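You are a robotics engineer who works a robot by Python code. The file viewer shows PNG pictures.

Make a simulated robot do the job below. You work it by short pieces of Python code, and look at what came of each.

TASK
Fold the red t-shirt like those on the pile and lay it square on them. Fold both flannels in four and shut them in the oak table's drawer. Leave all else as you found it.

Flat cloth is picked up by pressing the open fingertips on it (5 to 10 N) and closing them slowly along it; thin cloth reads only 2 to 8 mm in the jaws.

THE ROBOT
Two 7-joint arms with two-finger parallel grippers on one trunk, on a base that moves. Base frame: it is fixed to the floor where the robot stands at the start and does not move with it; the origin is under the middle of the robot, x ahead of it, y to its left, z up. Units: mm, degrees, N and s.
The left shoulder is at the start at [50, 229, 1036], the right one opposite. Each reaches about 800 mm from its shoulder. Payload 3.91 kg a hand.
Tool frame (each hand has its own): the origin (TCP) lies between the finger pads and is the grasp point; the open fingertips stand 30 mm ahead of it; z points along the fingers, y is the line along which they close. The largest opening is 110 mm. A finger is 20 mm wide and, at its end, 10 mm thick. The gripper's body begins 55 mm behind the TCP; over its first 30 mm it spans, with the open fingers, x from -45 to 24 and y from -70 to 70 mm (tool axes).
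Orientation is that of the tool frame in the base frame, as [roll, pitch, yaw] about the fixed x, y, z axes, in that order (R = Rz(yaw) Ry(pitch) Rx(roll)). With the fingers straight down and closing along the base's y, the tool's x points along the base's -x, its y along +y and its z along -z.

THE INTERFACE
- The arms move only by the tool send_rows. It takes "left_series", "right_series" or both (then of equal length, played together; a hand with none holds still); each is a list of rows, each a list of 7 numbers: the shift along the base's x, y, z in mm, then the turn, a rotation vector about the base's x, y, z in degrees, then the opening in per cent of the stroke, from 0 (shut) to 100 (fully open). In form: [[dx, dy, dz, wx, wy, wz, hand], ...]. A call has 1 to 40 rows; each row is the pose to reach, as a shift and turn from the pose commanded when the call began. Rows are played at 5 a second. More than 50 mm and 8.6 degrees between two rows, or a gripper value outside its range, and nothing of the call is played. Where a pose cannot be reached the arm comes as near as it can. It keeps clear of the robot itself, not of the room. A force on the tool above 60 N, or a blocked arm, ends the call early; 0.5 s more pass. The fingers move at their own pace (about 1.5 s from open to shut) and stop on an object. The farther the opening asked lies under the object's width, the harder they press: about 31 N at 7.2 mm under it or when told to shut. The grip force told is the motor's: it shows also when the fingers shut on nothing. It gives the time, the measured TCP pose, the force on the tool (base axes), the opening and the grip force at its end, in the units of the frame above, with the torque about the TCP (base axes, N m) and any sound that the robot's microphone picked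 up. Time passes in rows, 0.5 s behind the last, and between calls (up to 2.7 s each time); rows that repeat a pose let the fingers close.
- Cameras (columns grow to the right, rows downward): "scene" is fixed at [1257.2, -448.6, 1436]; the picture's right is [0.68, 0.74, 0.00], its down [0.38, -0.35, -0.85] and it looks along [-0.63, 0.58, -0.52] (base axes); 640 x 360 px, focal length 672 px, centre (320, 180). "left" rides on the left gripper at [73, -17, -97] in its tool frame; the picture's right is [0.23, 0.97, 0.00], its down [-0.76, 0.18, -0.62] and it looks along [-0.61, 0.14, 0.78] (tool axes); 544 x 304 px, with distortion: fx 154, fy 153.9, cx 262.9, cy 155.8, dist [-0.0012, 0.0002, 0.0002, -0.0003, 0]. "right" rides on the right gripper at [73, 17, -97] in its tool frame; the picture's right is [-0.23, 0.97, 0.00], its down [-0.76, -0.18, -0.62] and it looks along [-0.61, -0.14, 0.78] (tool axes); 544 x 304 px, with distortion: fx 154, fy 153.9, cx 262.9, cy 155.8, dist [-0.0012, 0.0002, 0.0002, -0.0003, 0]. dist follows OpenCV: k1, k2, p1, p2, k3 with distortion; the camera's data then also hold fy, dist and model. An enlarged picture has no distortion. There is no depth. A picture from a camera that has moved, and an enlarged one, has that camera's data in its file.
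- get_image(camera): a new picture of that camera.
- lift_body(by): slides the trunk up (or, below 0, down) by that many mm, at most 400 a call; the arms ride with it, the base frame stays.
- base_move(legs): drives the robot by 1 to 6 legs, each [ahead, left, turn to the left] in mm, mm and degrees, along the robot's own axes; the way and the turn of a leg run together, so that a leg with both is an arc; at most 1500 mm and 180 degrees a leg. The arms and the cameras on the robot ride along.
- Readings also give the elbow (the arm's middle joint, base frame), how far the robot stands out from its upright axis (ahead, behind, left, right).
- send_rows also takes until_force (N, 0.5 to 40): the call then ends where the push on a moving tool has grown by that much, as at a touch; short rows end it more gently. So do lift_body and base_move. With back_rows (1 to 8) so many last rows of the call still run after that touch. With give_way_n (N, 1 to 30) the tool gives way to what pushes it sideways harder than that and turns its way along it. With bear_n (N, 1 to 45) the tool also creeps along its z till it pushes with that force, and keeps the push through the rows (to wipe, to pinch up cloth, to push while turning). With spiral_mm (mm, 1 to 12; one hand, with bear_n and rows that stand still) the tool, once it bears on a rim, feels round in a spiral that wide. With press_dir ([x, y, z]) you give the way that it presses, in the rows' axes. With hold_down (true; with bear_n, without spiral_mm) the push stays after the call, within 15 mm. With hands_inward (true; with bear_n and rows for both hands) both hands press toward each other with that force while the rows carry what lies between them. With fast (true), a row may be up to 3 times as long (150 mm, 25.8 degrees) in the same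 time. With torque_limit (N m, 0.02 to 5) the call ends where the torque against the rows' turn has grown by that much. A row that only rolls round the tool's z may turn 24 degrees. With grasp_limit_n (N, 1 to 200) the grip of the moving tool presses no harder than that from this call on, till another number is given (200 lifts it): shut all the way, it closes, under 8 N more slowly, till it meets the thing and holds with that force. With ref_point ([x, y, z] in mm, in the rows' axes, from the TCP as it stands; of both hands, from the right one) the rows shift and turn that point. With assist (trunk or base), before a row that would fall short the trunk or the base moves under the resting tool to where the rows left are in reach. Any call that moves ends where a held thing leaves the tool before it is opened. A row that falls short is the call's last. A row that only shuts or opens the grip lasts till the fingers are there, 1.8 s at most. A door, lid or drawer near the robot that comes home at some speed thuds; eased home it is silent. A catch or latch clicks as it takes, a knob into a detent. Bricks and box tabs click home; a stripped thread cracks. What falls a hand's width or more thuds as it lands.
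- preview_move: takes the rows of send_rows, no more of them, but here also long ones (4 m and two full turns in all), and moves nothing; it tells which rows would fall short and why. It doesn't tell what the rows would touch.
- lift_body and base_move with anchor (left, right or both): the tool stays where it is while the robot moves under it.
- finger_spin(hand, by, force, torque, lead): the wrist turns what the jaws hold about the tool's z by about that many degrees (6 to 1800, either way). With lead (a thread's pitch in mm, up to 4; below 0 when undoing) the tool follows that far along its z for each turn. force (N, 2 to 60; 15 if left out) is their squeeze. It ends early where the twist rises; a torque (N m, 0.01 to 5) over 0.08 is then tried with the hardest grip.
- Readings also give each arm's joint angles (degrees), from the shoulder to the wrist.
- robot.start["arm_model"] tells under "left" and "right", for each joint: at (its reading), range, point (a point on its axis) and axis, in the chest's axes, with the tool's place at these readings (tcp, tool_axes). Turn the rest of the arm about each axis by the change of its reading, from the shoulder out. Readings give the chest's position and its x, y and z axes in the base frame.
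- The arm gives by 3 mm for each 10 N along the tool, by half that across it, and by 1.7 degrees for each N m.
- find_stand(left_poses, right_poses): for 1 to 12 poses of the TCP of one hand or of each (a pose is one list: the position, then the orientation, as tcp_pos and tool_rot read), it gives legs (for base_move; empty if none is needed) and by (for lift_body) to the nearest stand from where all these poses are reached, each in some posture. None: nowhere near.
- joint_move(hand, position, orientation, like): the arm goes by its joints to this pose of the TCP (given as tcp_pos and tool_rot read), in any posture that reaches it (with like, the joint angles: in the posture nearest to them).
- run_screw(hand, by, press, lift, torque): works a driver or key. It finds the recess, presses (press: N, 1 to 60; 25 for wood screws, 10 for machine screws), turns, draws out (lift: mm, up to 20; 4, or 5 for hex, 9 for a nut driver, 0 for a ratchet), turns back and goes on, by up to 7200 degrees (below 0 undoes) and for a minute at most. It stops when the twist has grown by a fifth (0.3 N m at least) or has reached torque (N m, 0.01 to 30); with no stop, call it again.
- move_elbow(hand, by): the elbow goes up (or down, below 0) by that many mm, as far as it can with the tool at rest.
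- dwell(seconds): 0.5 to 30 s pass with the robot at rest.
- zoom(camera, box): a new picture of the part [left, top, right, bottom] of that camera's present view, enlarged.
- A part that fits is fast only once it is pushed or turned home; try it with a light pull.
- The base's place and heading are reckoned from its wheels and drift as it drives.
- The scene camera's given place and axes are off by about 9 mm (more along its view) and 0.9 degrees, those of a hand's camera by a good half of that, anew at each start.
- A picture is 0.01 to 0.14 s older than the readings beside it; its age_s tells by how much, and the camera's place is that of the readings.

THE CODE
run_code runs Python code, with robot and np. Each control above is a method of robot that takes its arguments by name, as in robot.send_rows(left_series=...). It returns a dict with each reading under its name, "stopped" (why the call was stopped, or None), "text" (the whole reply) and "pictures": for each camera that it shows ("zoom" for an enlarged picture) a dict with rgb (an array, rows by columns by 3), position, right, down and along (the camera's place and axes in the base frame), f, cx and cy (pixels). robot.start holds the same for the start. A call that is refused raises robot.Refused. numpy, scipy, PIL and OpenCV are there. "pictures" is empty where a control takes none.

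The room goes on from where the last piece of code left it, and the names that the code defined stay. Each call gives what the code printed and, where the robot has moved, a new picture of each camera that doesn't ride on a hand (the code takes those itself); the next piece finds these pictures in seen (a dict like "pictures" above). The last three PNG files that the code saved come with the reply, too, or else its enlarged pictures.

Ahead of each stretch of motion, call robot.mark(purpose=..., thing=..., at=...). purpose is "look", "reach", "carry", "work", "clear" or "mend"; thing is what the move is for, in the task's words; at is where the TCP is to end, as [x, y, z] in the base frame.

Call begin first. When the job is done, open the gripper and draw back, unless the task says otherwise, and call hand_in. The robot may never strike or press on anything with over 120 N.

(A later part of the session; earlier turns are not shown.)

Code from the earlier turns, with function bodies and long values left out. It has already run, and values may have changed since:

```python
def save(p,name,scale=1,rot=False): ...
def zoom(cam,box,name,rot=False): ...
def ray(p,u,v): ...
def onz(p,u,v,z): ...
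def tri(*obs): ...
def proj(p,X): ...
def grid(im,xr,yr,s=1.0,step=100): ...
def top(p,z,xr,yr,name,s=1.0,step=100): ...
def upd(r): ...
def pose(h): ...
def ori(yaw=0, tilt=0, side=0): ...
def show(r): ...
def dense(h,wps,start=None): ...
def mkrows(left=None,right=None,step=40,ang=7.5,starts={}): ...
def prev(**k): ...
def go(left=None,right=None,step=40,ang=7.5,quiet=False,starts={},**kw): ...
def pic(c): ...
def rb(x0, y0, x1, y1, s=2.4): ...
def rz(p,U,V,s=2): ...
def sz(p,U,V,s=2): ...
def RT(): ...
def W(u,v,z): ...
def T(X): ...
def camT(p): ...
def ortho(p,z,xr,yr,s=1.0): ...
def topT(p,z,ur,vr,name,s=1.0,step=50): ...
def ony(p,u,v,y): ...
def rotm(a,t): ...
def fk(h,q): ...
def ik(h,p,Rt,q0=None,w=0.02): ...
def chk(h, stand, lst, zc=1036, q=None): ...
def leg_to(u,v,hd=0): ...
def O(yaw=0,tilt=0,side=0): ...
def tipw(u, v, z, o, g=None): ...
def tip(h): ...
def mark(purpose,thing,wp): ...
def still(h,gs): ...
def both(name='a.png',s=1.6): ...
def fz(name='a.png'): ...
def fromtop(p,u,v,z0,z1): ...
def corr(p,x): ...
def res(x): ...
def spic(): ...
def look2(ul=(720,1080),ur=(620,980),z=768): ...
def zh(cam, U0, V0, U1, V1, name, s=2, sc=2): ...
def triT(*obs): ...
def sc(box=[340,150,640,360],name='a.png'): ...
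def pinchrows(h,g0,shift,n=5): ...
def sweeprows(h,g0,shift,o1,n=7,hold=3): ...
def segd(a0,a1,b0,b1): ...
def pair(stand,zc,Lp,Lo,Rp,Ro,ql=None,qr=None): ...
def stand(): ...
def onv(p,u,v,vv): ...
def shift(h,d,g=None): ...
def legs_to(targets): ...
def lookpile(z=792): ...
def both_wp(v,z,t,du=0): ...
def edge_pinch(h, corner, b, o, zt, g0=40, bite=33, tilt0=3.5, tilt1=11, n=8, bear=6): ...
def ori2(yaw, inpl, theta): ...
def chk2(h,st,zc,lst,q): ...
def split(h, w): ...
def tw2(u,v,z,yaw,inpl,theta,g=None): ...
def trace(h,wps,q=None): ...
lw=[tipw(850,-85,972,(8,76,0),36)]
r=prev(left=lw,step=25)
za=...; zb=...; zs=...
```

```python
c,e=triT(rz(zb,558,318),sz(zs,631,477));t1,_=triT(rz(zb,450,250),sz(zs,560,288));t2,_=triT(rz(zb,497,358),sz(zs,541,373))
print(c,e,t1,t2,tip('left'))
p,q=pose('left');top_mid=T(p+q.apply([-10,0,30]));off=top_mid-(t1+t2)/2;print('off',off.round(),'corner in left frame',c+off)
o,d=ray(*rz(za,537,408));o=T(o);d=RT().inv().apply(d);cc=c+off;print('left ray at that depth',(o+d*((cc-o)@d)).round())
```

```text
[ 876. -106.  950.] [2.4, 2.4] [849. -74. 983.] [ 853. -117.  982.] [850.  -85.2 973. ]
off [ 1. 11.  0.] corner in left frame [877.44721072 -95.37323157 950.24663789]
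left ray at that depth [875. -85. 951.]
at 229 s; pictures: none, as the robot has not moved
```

```python
lw=[tipw(872,-86,968,(9,76,0),36),tipw(902,-81,962,(10,76,0),34)]
go(left=lw,step=16,quiet=True)
r=upd(robot.send_rows(left_series=still('left',[20,8,0,0,0])));show(r)
zb=zh('right',300,330,680,560,'b.png');za=zh('left',430,230,700,480,'a.png');zs=sc([420,90,600,230],'c.png')
```

```text
t 232.6 stopped: None
left [838.5, 257.7, 968.3] [-179.1, 76.1, -146.6] F [0.3, -0.4, 0.1] w 2.9 g 31.3 q [46.8, 11.7, -71.3, 110.1, -27.1, -98.5, 72.5] el [533.9, 405.1, 928.1]
right [916.4, 231.0, 1205.0] [-180.0, 0.1, -81.9] F [0.2, 0.4, -0.5] w 3.8 g 31.4 q [121.0, -12.2, -121.2, 15.2, -46.1, 110.1, 131.3] el [724.9, 29.9, 1279.0]
base [385.3, 47.2, 22.4] chest [381.0, 46.1, 1133.5] out [620.0, 300.0, 330.0, 300.0]
  > left joints allow a turn about the tool's z of: [330.0, -120.0]
  > stops so far: 1
at 233 s; pictures: scene, b.png, a.png, c.png
```

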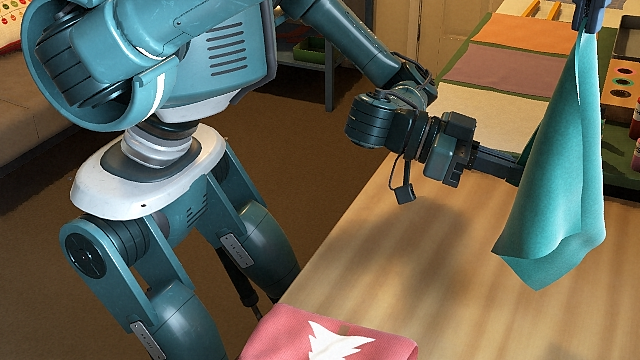

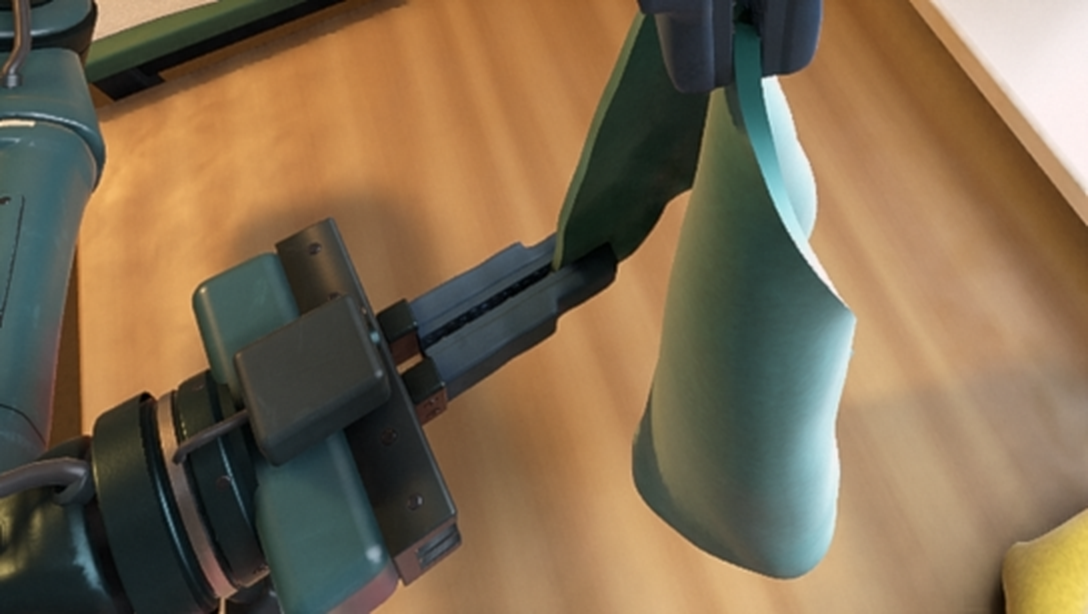

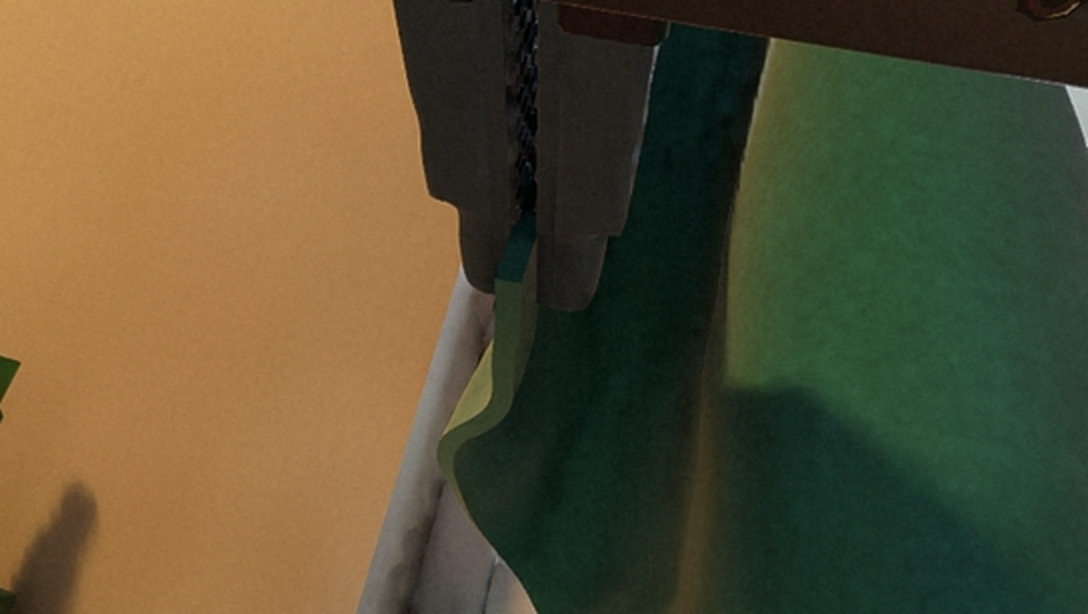

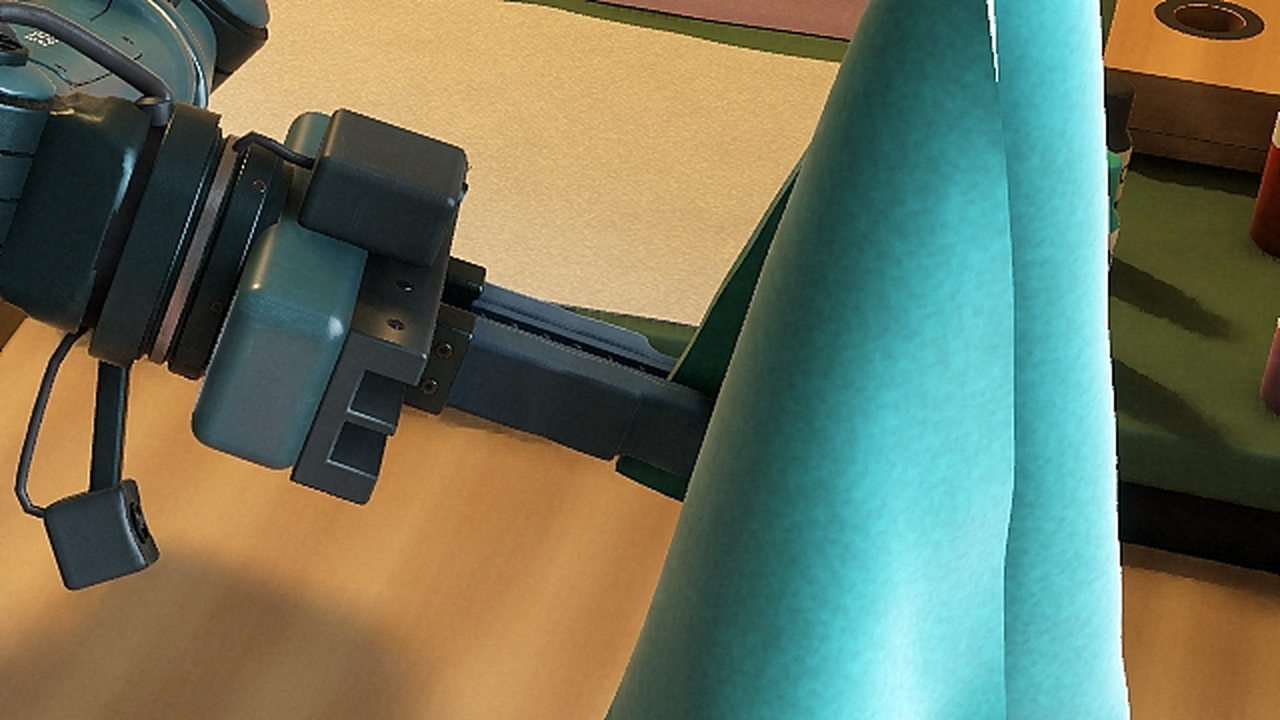

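```python
lw=[tipw(880,-45,985,(-15,66,0)),tipw(820,45,1030,(-55,38,0)),tw2(720,135,1070,-90,0,0)]
rw=[tipw(900,-135,1165,(-281,8,0)),tipw(820,-120,1130,(-275,22,0)),tw2(720,-97,1070,-270,35,0)]
lw2=[tw2(700,135,1020,-90,0,-5),tw2(800,135,915,-90,0,-15),tw2(945,135,800,-90,0,-15),tw2(850,135,885,-90,0,0),tw2(715,135,790,-90,0,30)]
rw2=[tw2(700,-97,1020,-270,35,5),tw2(800,-97,915,-270,35,15),tw2(945,-97,795,-270,35,15),tw2(850,-97,880,-270,35,0),tw2(715,-97,785,-270,35,-25)]
trace('left',lw+lw2);trace('right',rw+rw2)
r=prev(left=lw+lw2,right=rw+rw2,step=70,ang=12)
r=prev(left=lw,right=rw,step=30)
```

```text
left 1 [ 49.  34. -60. 130.   7. -80.  59.] err 0
left 2 [ 63.  56. -43. 122.  87. -80.   4.] err 0
left 3 [ 100.   59.  -69.  120.  110. -112.  -24.] err 0
left 4 [  94.   62.  -73.  125.  109. -108.  -23.] err 0
left 5 [  83.   49.  -82.   96.   97. -103.  -41.] err 0
left 6 [ 78.  18. -87.  35.  89. -94. -73.] err 0
left 7 [ 82.  50. -84.  98.  85. -91. -42.] err 0
left 8 [ 57.  71. -97. 141.  22. -71.  -5.] err 2
right 1 [ 129.    6. -116.   53.  -42.   92.  143.] err 0
right 2 [ 133.   24. -112.   89.  -41.   70.  150.] err 0
right 3 [ 131.   36. -113.  119.  -46.   45.  157.] err 0
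right 4 [ 127.   35. -117.  123.  -48.   40.  158.] err 0
right 5 [ 103.   28. -116.   94.  -42.   49.  137.] err 0
right 6 [  78.   -1. -110.   21.  -37.   74.  105.] err 0
right 7 [ 102.   25. -120.   92.  -51.   37.  133.] err 0
right 8 [  40.   40.  -80.  127. -152.   55.  169.] err 0
25 rows: every row is in reach
18 rows: every row is in reach
at 233 s; pictures: scene
```

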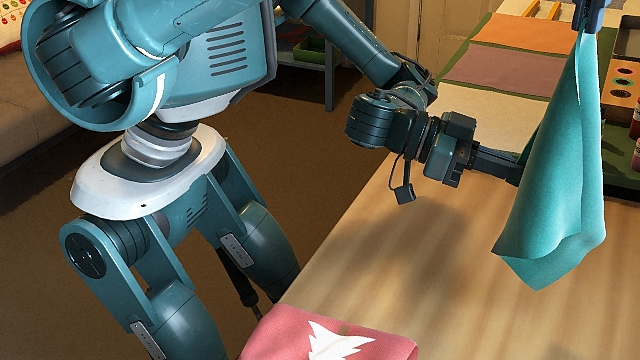

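```python
import inspect
print(tip('left'),tip('right'))
p=robot.get_image(camera='scene')
from PIL import Image
Image.fromarray(p['pictures']['scene']['rgb']).resize((1280,720)).save('s.png')
both('b.png',2)
```

```text
[901.7 -80.9 961.1] [ 934.6 -140.5 1175. ]
at 233 s; pictures: s.png, b.png
```

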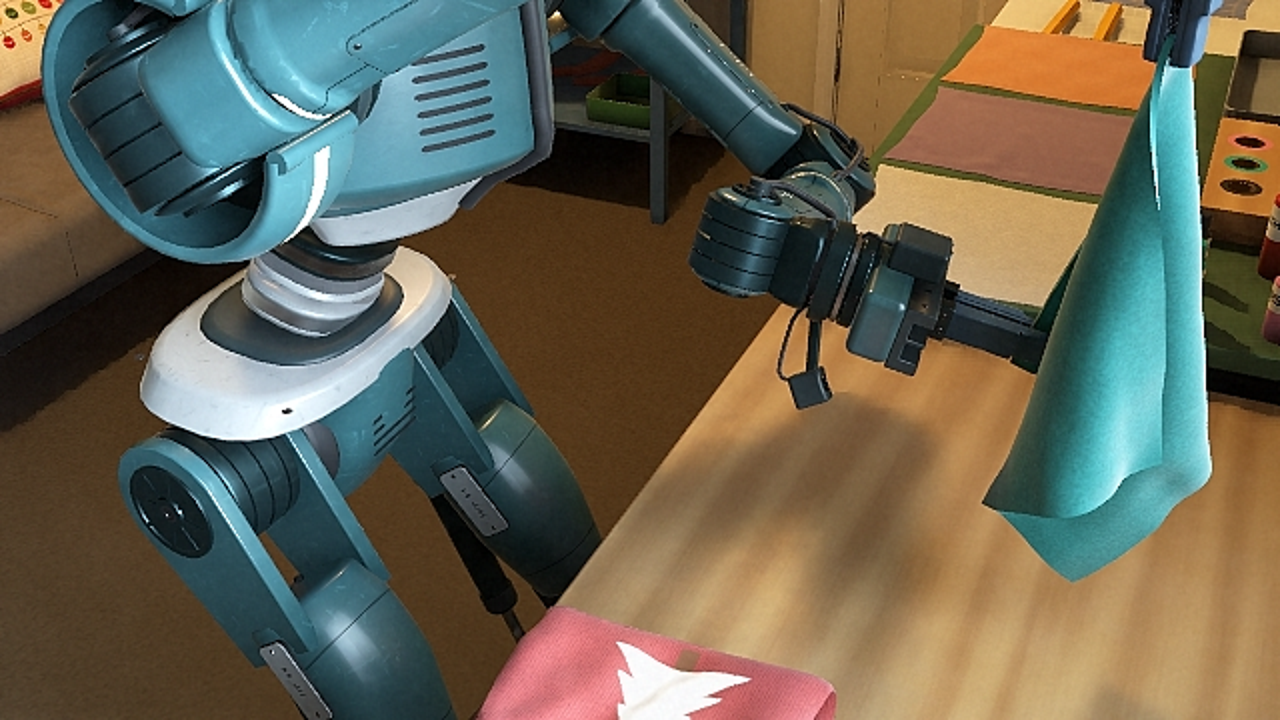

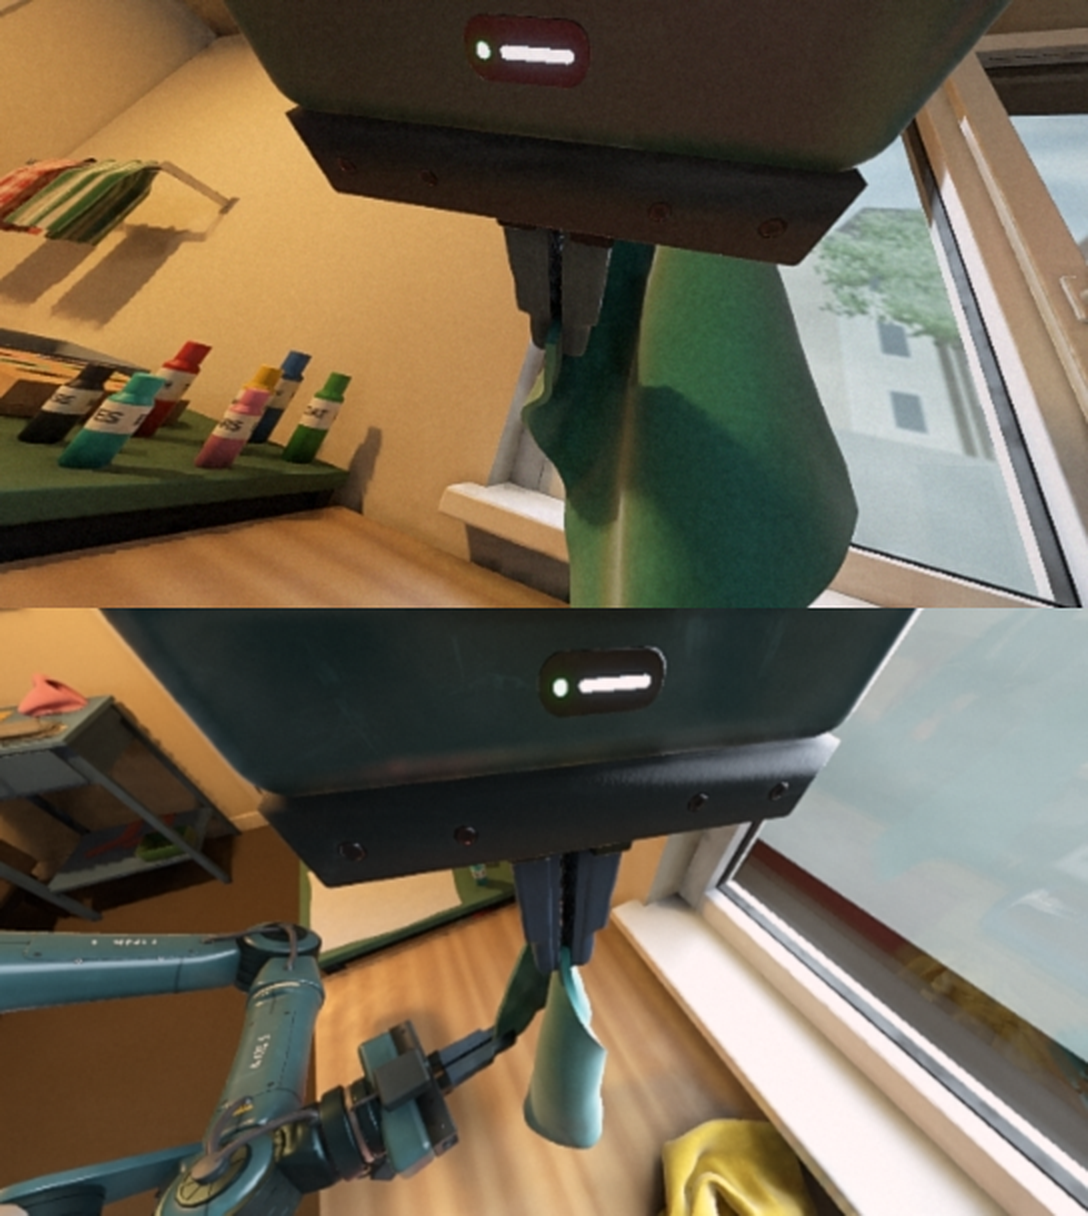

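```python
mark('work','teal flannel',rw[-1])
r=go(left=lw,right=rw,step=30)
both('b.png',1.6)
p=robot.get_image(camera='scene')
Image.fromarray(p['pictures']['scene']['rgb']).resize((1280,720)).save('s.png')
```

```text
t 237.8 stopped: None
left [612.5, 402.4, 1100.7] [-179.9, 0.1, 112.9] F [-0.2, 0.2, -0.7] w 2.9 g 30.4 q [94.7, 57.7, -63.0, 120.1, 109.3, -115.0, -22.3] el [408.0, 579.0, 1158.0]
right [707.8, 173.7, 1095.0] [179.8, 34.9, -67.5] F [0.2, 0.4, -1.1] w 3.8 g 31.1 q [134.9, 34.5, -116.5, 119.5, -41.6, 43.0, 153.7] el [756.1, -219.9, 1314.9]
base [385.3, 47.2, 22.4] chest [381.0, 46.1, 1133.7] out [410.0, 300.0, 550.0, 460.0]
  > left joints allow a turn about the tool's z of: [150.0, -200.0]
  > right joints allow a turn about the tool's z of: [60.0, -350.0]
  > stops so far: 1
at 239 s; pictures: scene, b.png, s.png
```

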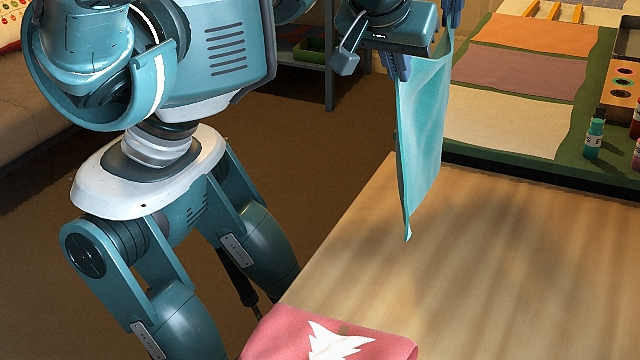

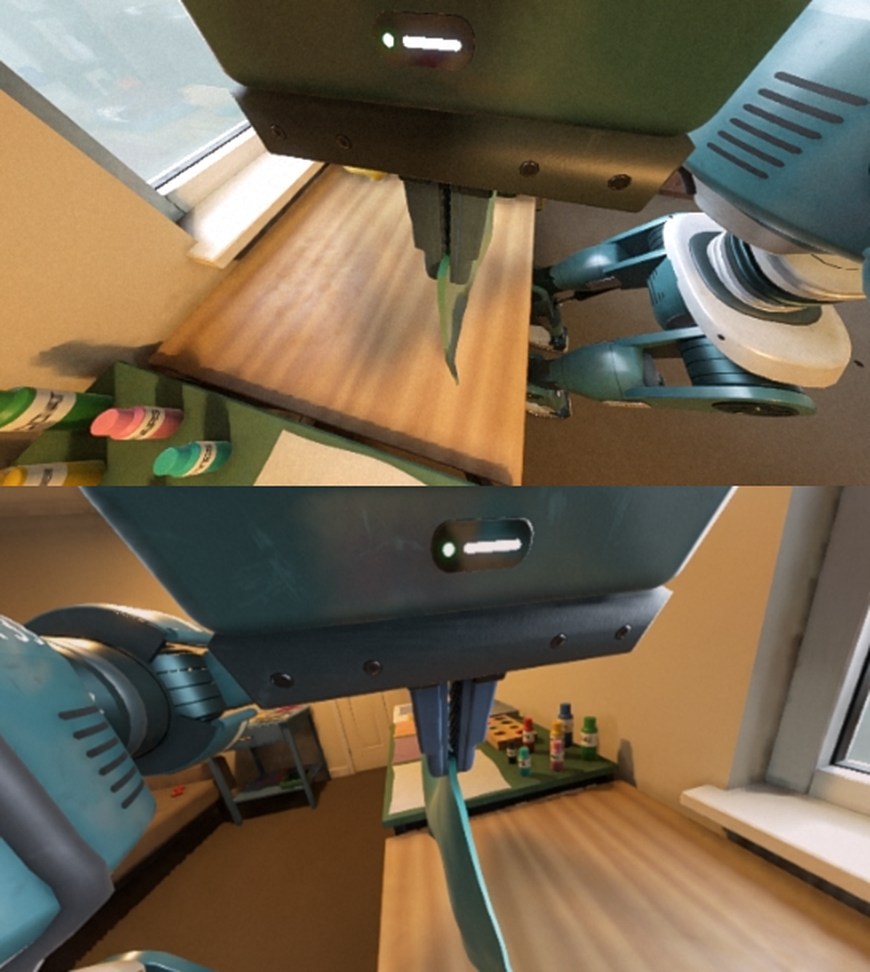

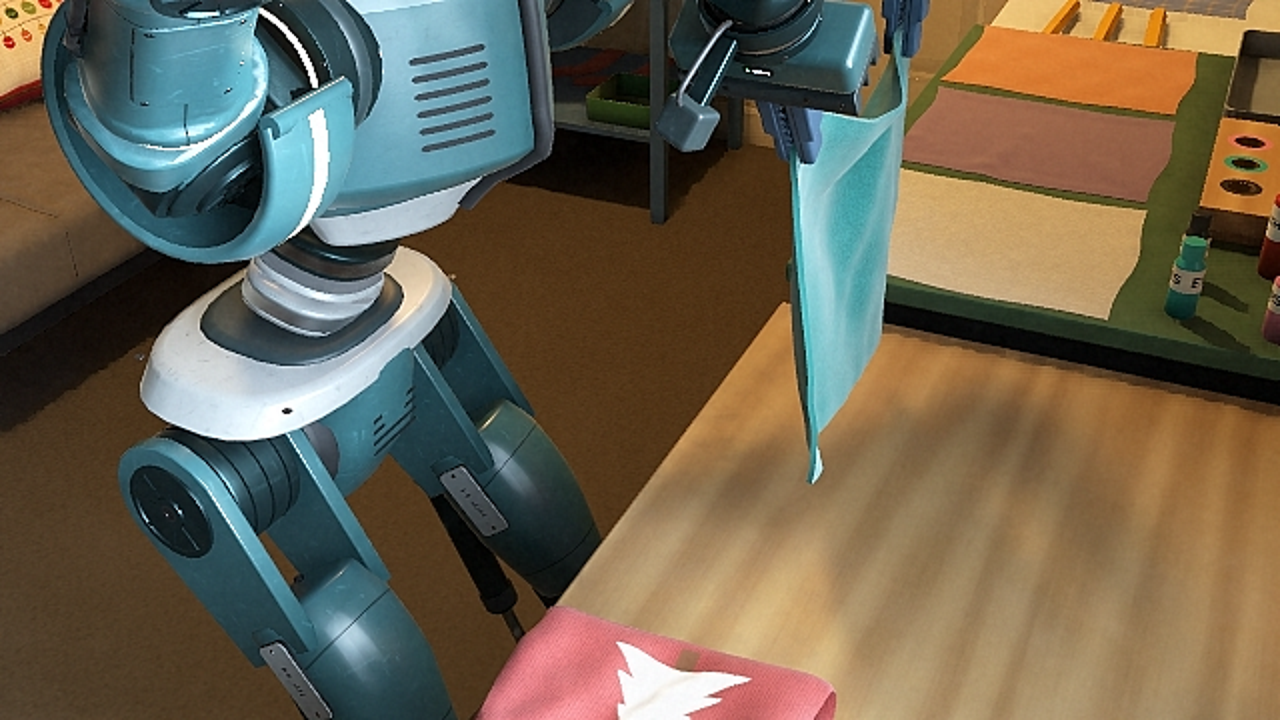

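```python
p=sc([330,0,530,260],'a.png')
print(p['rgb'].shape)
a,b=both('b.png',2)
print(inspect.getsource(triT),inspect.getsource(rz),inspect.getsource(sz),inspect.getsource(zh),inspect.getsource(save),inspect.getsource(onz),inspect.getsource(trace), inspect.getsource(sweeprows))
```

```text
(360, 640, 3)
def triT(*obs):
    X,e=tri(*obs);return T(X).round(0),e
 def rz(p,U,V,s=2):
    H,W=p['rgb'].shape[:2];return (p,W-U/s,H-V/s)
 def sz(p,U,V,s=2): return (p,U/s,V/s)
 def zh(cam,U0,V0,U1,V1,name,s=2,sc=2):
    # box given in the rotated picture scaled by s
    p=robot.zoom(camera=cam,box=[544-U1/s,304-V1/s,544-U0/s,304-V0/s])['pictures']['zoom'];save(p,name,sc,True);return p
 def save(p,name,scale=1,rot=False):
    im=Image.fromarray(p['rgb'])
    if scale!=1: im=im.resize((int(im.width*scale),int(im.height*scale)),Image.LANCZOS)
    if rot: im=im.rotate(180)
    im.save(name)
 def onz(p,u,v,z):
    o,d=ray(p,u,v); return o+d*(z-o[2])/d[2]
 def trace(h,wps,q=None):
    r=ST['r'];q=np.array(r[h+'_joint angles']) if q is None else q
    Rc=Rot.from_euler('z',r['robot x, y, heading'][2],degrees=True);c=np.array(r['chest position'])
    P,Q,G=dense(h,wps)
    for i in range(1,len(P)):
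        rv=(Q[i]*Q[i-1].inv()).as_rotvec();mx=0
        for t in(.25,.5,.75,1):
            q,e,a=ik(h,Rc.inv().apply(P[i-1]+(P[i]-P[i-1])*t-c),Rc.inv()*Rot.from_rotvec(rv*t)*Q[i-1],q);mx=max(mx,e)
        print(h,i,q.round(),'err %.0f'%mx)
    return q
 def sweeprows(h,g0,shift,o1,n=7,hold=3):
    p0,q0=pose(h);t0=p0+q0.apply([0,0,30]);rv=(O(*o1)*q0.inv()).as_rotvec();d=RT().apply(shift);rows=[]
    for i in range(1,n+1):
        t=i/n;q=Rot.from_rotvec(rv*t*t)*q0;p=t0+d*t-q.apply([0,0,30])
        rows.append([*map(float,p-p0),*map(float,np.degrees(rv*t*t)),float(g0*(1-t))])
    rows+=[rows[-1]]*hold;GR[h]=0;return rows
at 240 s; pictures: a.png, b.png
```

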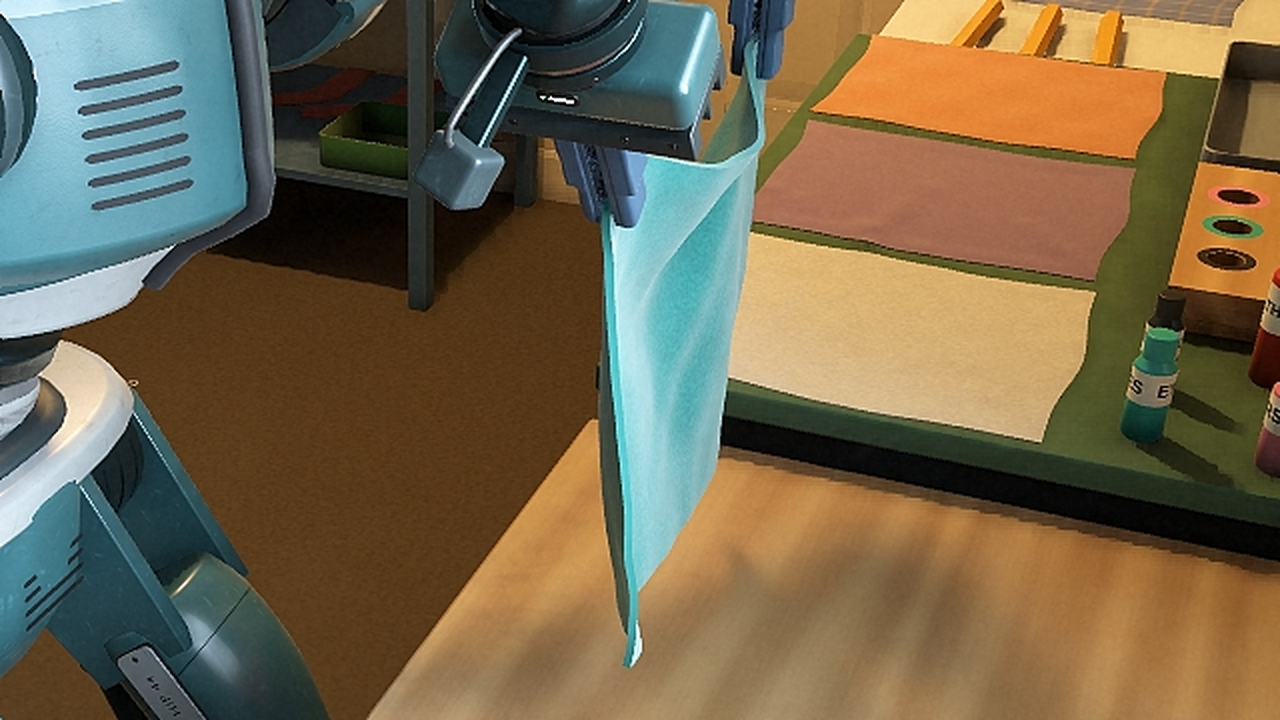

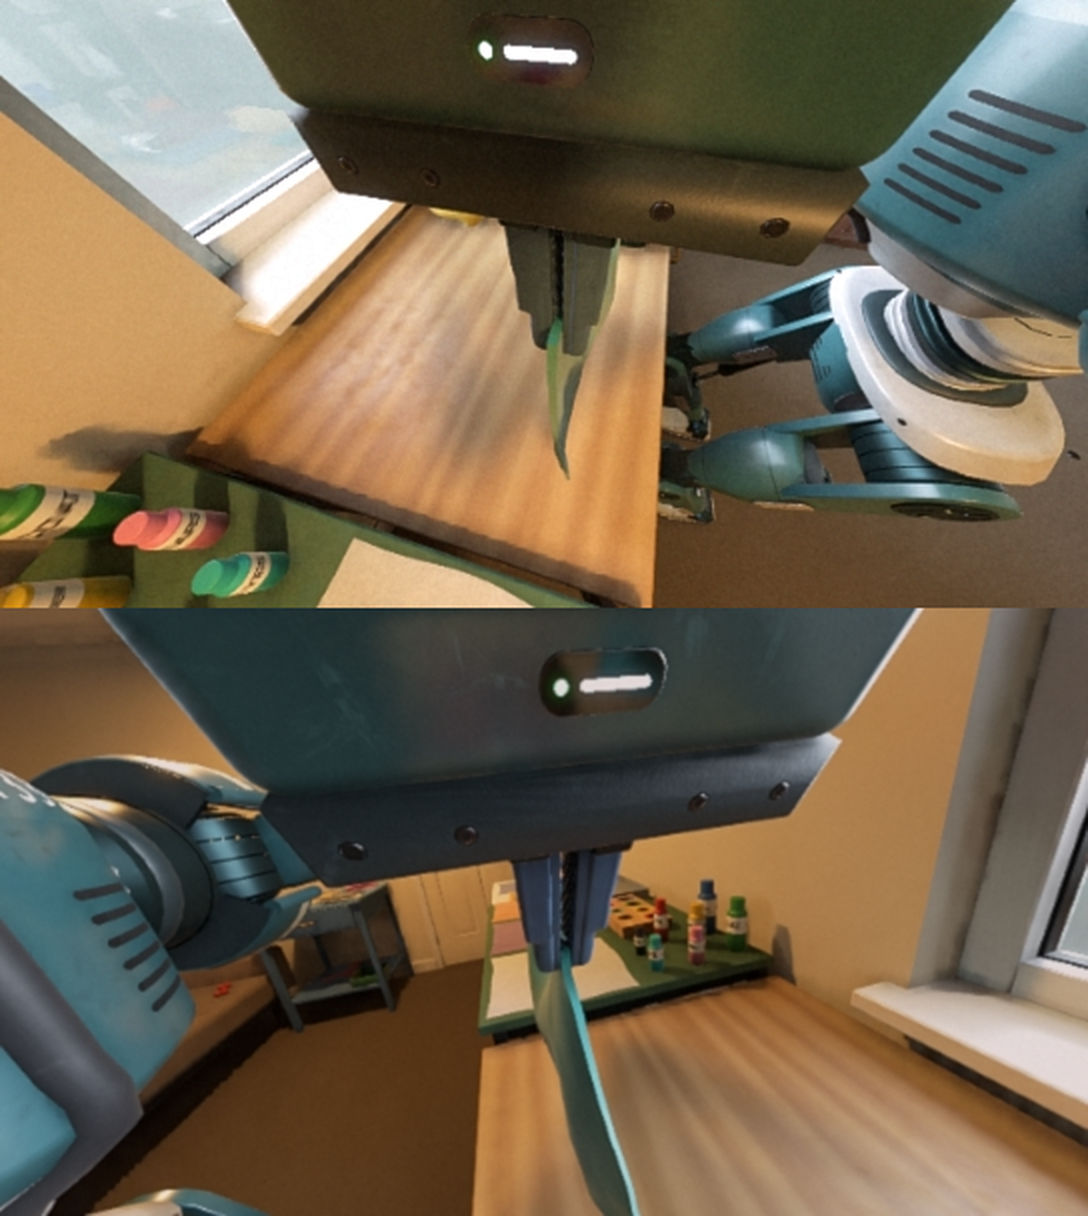

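```python
def onu(p,U,V,u,s=2):
    o,d=ray(p,U/s,V/s);o_=T(o);d_=T(o+d)-o_;return (o_+d_*(u-o_[0])/d_[0]).round(0)
def onv(p,U,V,v,s=2):
    o,d=ray(p,U/s,V/s);o_=T(o);d_=T(o+d)-o_;return (o_+d_*(v-o_[1])/d_[1]).round(0)
print(tip('left'),tip('right'))
for q in [(757,78),(612,225),(750,45),(762,140),(705,165),(648,158),(630,666),(716,475),(640,590)]:
    print(q,onu(p,*q,720))
print(triT(sz(p,716,475),rz(a,567,478)))
print(onv(p,630,666,-110),onv(p,757,78,125),onv(p,612,225,-97))
```

```text
[ 720.3  134.8 1070.7] [ 720.   -95.7 1070.4]
(757, 78) [ 720.  158. 1054.]
(612, 225) [ 720.  -99. 1064.]
(750, 45) [ 720.  135. 1081.]
(762, 140) [ 720.  184. 1008.]
(705, 165) [ 720.   58. 1037.]
(648, 158) [ 720.  -47. 1079.]
(630, 666) [720. -25. 754.]
(716, 475) [720. 141. 794.]
(640, 590) [720. -14. 802.]
(array([715., 151., 788.]), [2.9, 2.9])
[ 745. -110.  820.] [ 728.  125. 1066.] [ 719.  -97. 1063.]
at 240 s; pictures: none, as the robot has not moved
```

```python
p=sc([380,0,490,90],'a.png')
pl=zh('left',440,180,720,500,'b.png')
pr=zh('right',440,220,720,608,'c.png')
```

```text
at 240 s; pictures: a.png, b.png, c.png
```

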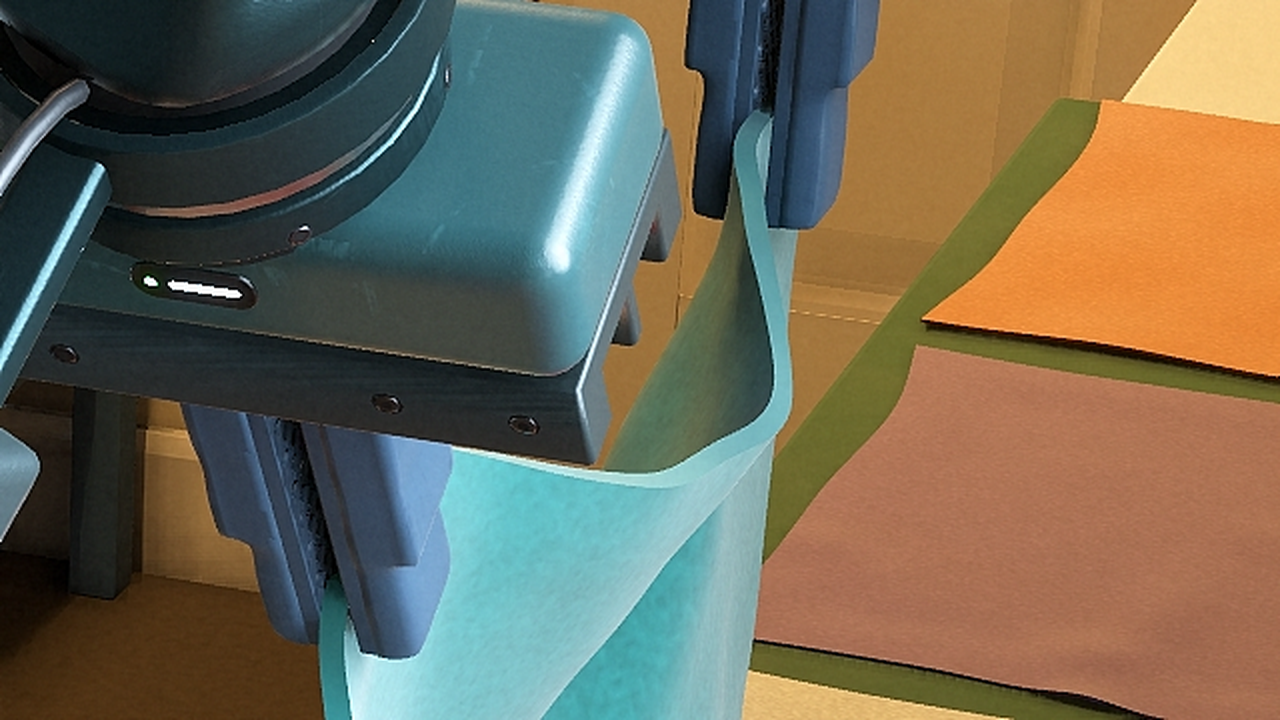

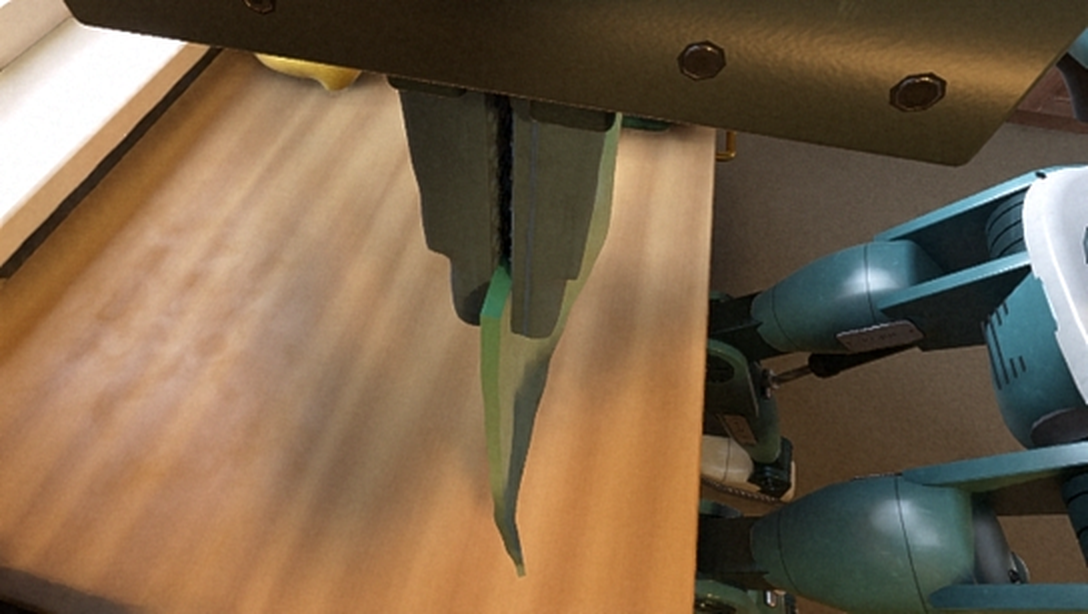

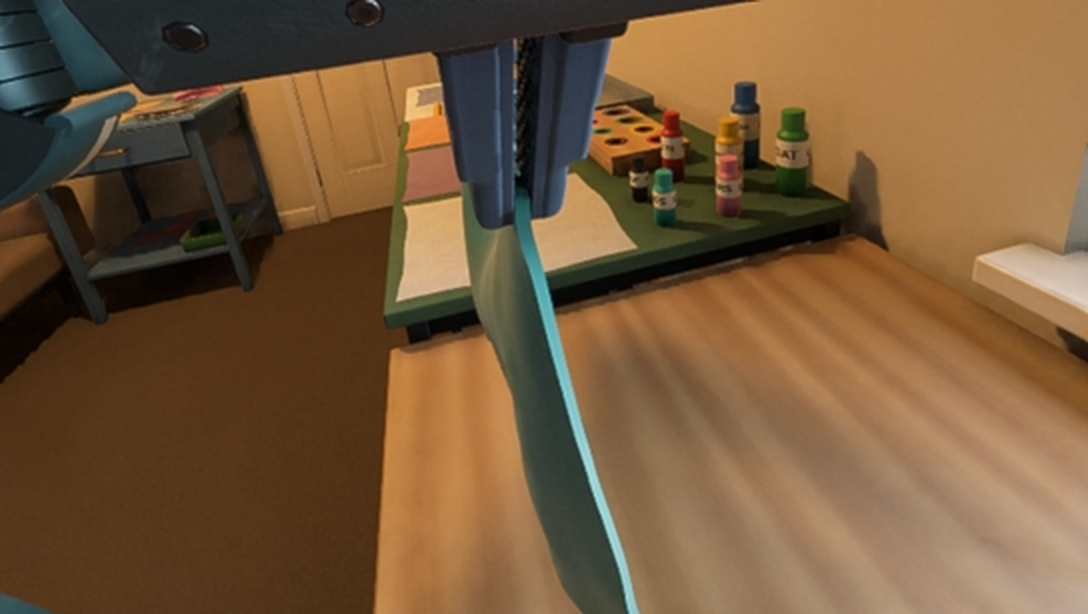

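```python
l=[tw2(690,165,1056,-90,0,0)];r_=[tw2(690,-97,1056,-270,35,0)]
mark('work','teal flannel',l[-1])
r=go(left=l,right=r_,step=8,until_force=4)
print(tip('left'),tip('right'))
p=sc([330,0,530,260],'a.png')
a,b=both('b.png',1.6)
```

```text
t 242.3 stopped: stopped in row 6 (left hand): the force on the tool changed by as much as was asked; the commanded pose now lies on the row's line, as far along as the tool got
left [581.8, 412.7, 1088.7] [-179.9, 0.2, 112.4] F [0.6, -2.8, -0.5] w 2.9 g 31.8 q [100.4, 66.2, -70.1, 125.7, 111.8, -110.6, -25.7] el [362.1, 585.0, 1165.0]
right [685.8, 164.4, 1084.0] [179.9, 35.1, -67.4] F [-1.8, 3.4, -1.3] w 3.8 g 31.0 q [136.9, 35.0, -117.9, 124.9, -43.3, 39.0, 157.0] el [750.7, -225.1, 1318.9]
base [385.3, 47.2, 22.4] chest [380.7, 46.1, 1133.2] out [380.0, 300.0, 570.0, 460.0]
  > left joints allow a turn about the tool's z of: [140.0, -200.0]
  > right joints allow a turn about the tool's z of: [70.0, -350.0]
  > stops so far: 1
  > stopped in row 6 (left hand): the force on the tool changed by as much as was asked; the commanded pose now lies on the row's line, as far along as the tool got
[ 695.9  156.1 1058.7] [ 696.1  -95.7 1059.5]
at 243 s; pictures: scene, a.png, b.png
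```

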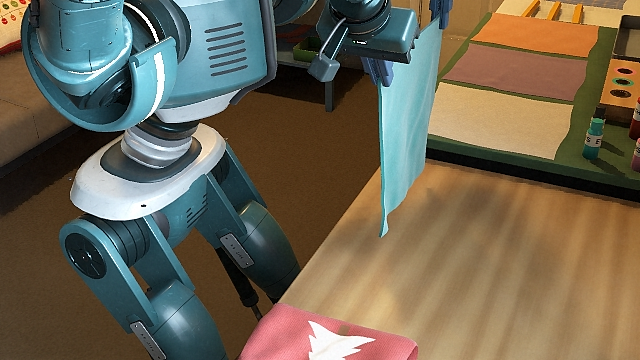

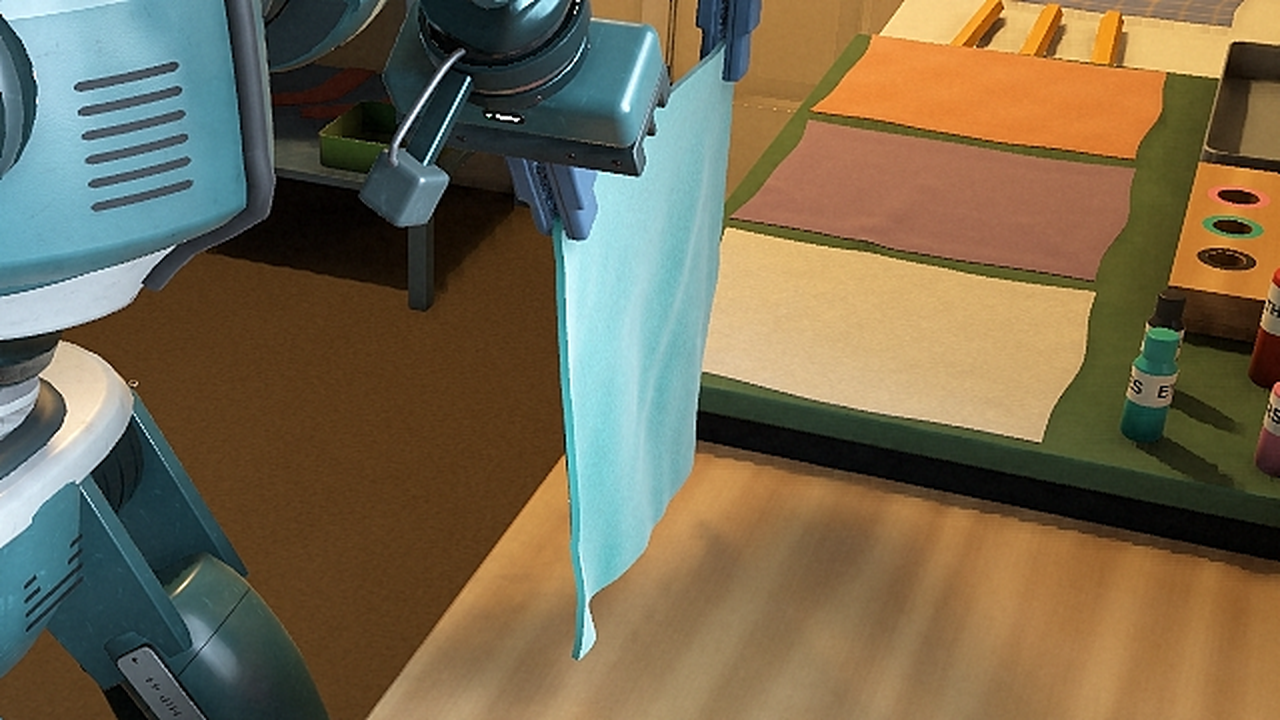

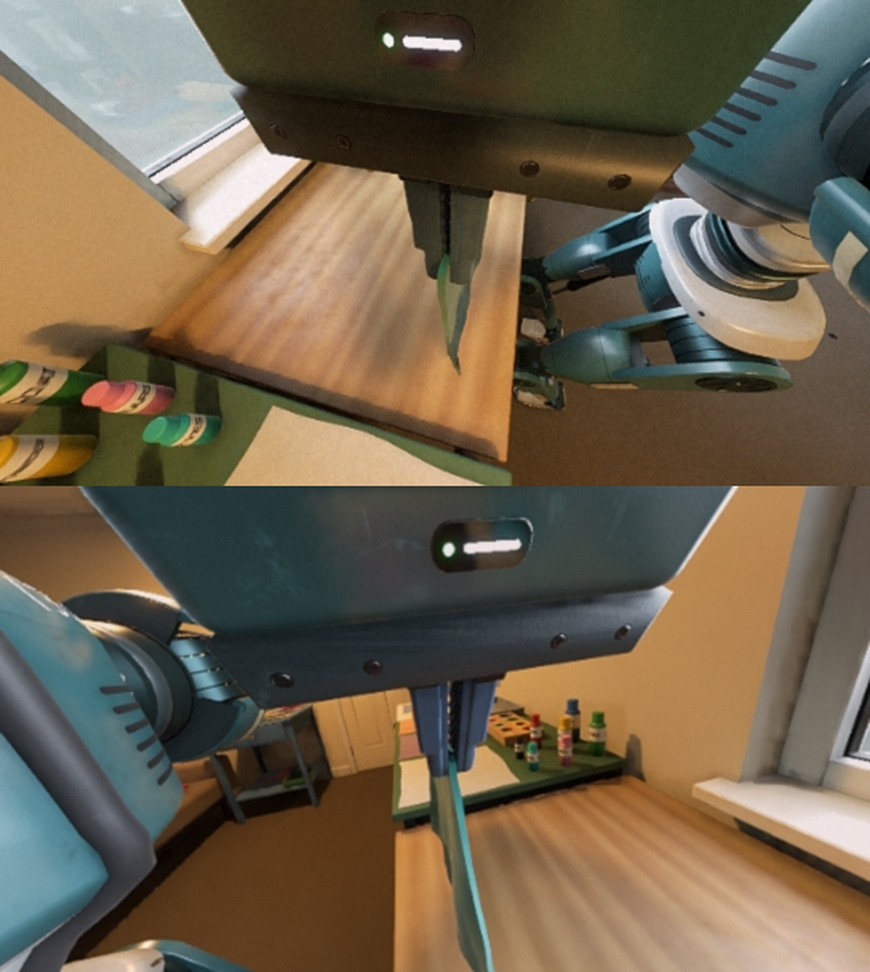

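```python
print(triT(sz(p,693,467),rz(a,459,375,1.6)),onv(p,580,660,-110))
VL,VR=154,-96
l=[tw2(760,VL,1015,-90,0,-8),tw2(850,VL,930,-90,0,-18),tw2(930,VL,840,-90,0,-22)]
r_=[tw2(760,VR,1010,-270,35,8),tw2(850,VR,922,-270,35,18),tw2(930,VR,832,-270,35,22)]
print(prev(left=l,right=r_,step=25)['text'][:300])
```

```text
(array([690., 163., 782.]), [8.2, 8.2]) [ 717. -110.  816.]
15 rows: every row is in reach
every row is in reach
at 244 s; pictures: scene
```

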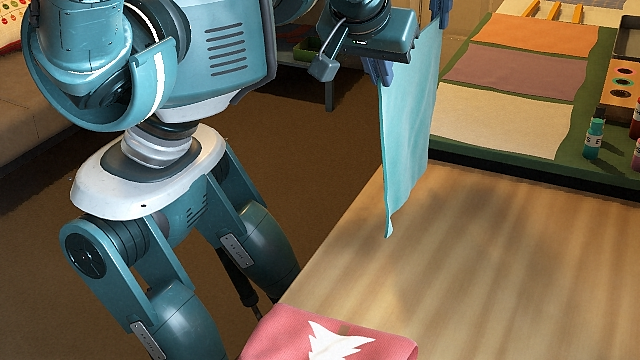

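```python
mark('work','teal flannel',l[-1])
r=go(left=l,right=r_,step=25)
p=sc([340,130,640,330],'a.png')
topT(p,760,(600,1100),(-250,250),'c.png',1.8)
a,b=both('b.png',1.6)
```

```text
t 247.9 stopped: None
left [809.8, 505.5, 868.8] [-158.3, -0.1, 112.7] F [0.7, -3.4, -0.2] w 2.9 g 31.1 q [81.4, 17.5, -90.2, 29.6, 93.0, -102.7, -77.5] el [587.0, 459.9, 1090.0]
right [910.2, 258.0, 855.4] [153.9, 32.1, -81.7] F [-1.1, 2.9, -0.7] w 3.8 g 30.5 q [81.5, -0.1, -113.4, 23.8, -30.8, 80.6, 109.7] el [790.2, -11.9, 1082.0]
base [385.3, 47.2, 22.4] chest [380.9, 46.0, 1135.3] out [690.0, 300.0, 360.0, 300.0]
  > left joints allow a turn about the tool's z of: [90.0, -250.0]
  > right joints allow a turn about the tool's z of: [60.0, -280.0]
  > stops so far: 1
at 248 s; pictures: scene, a.png, c.png, b.png
```

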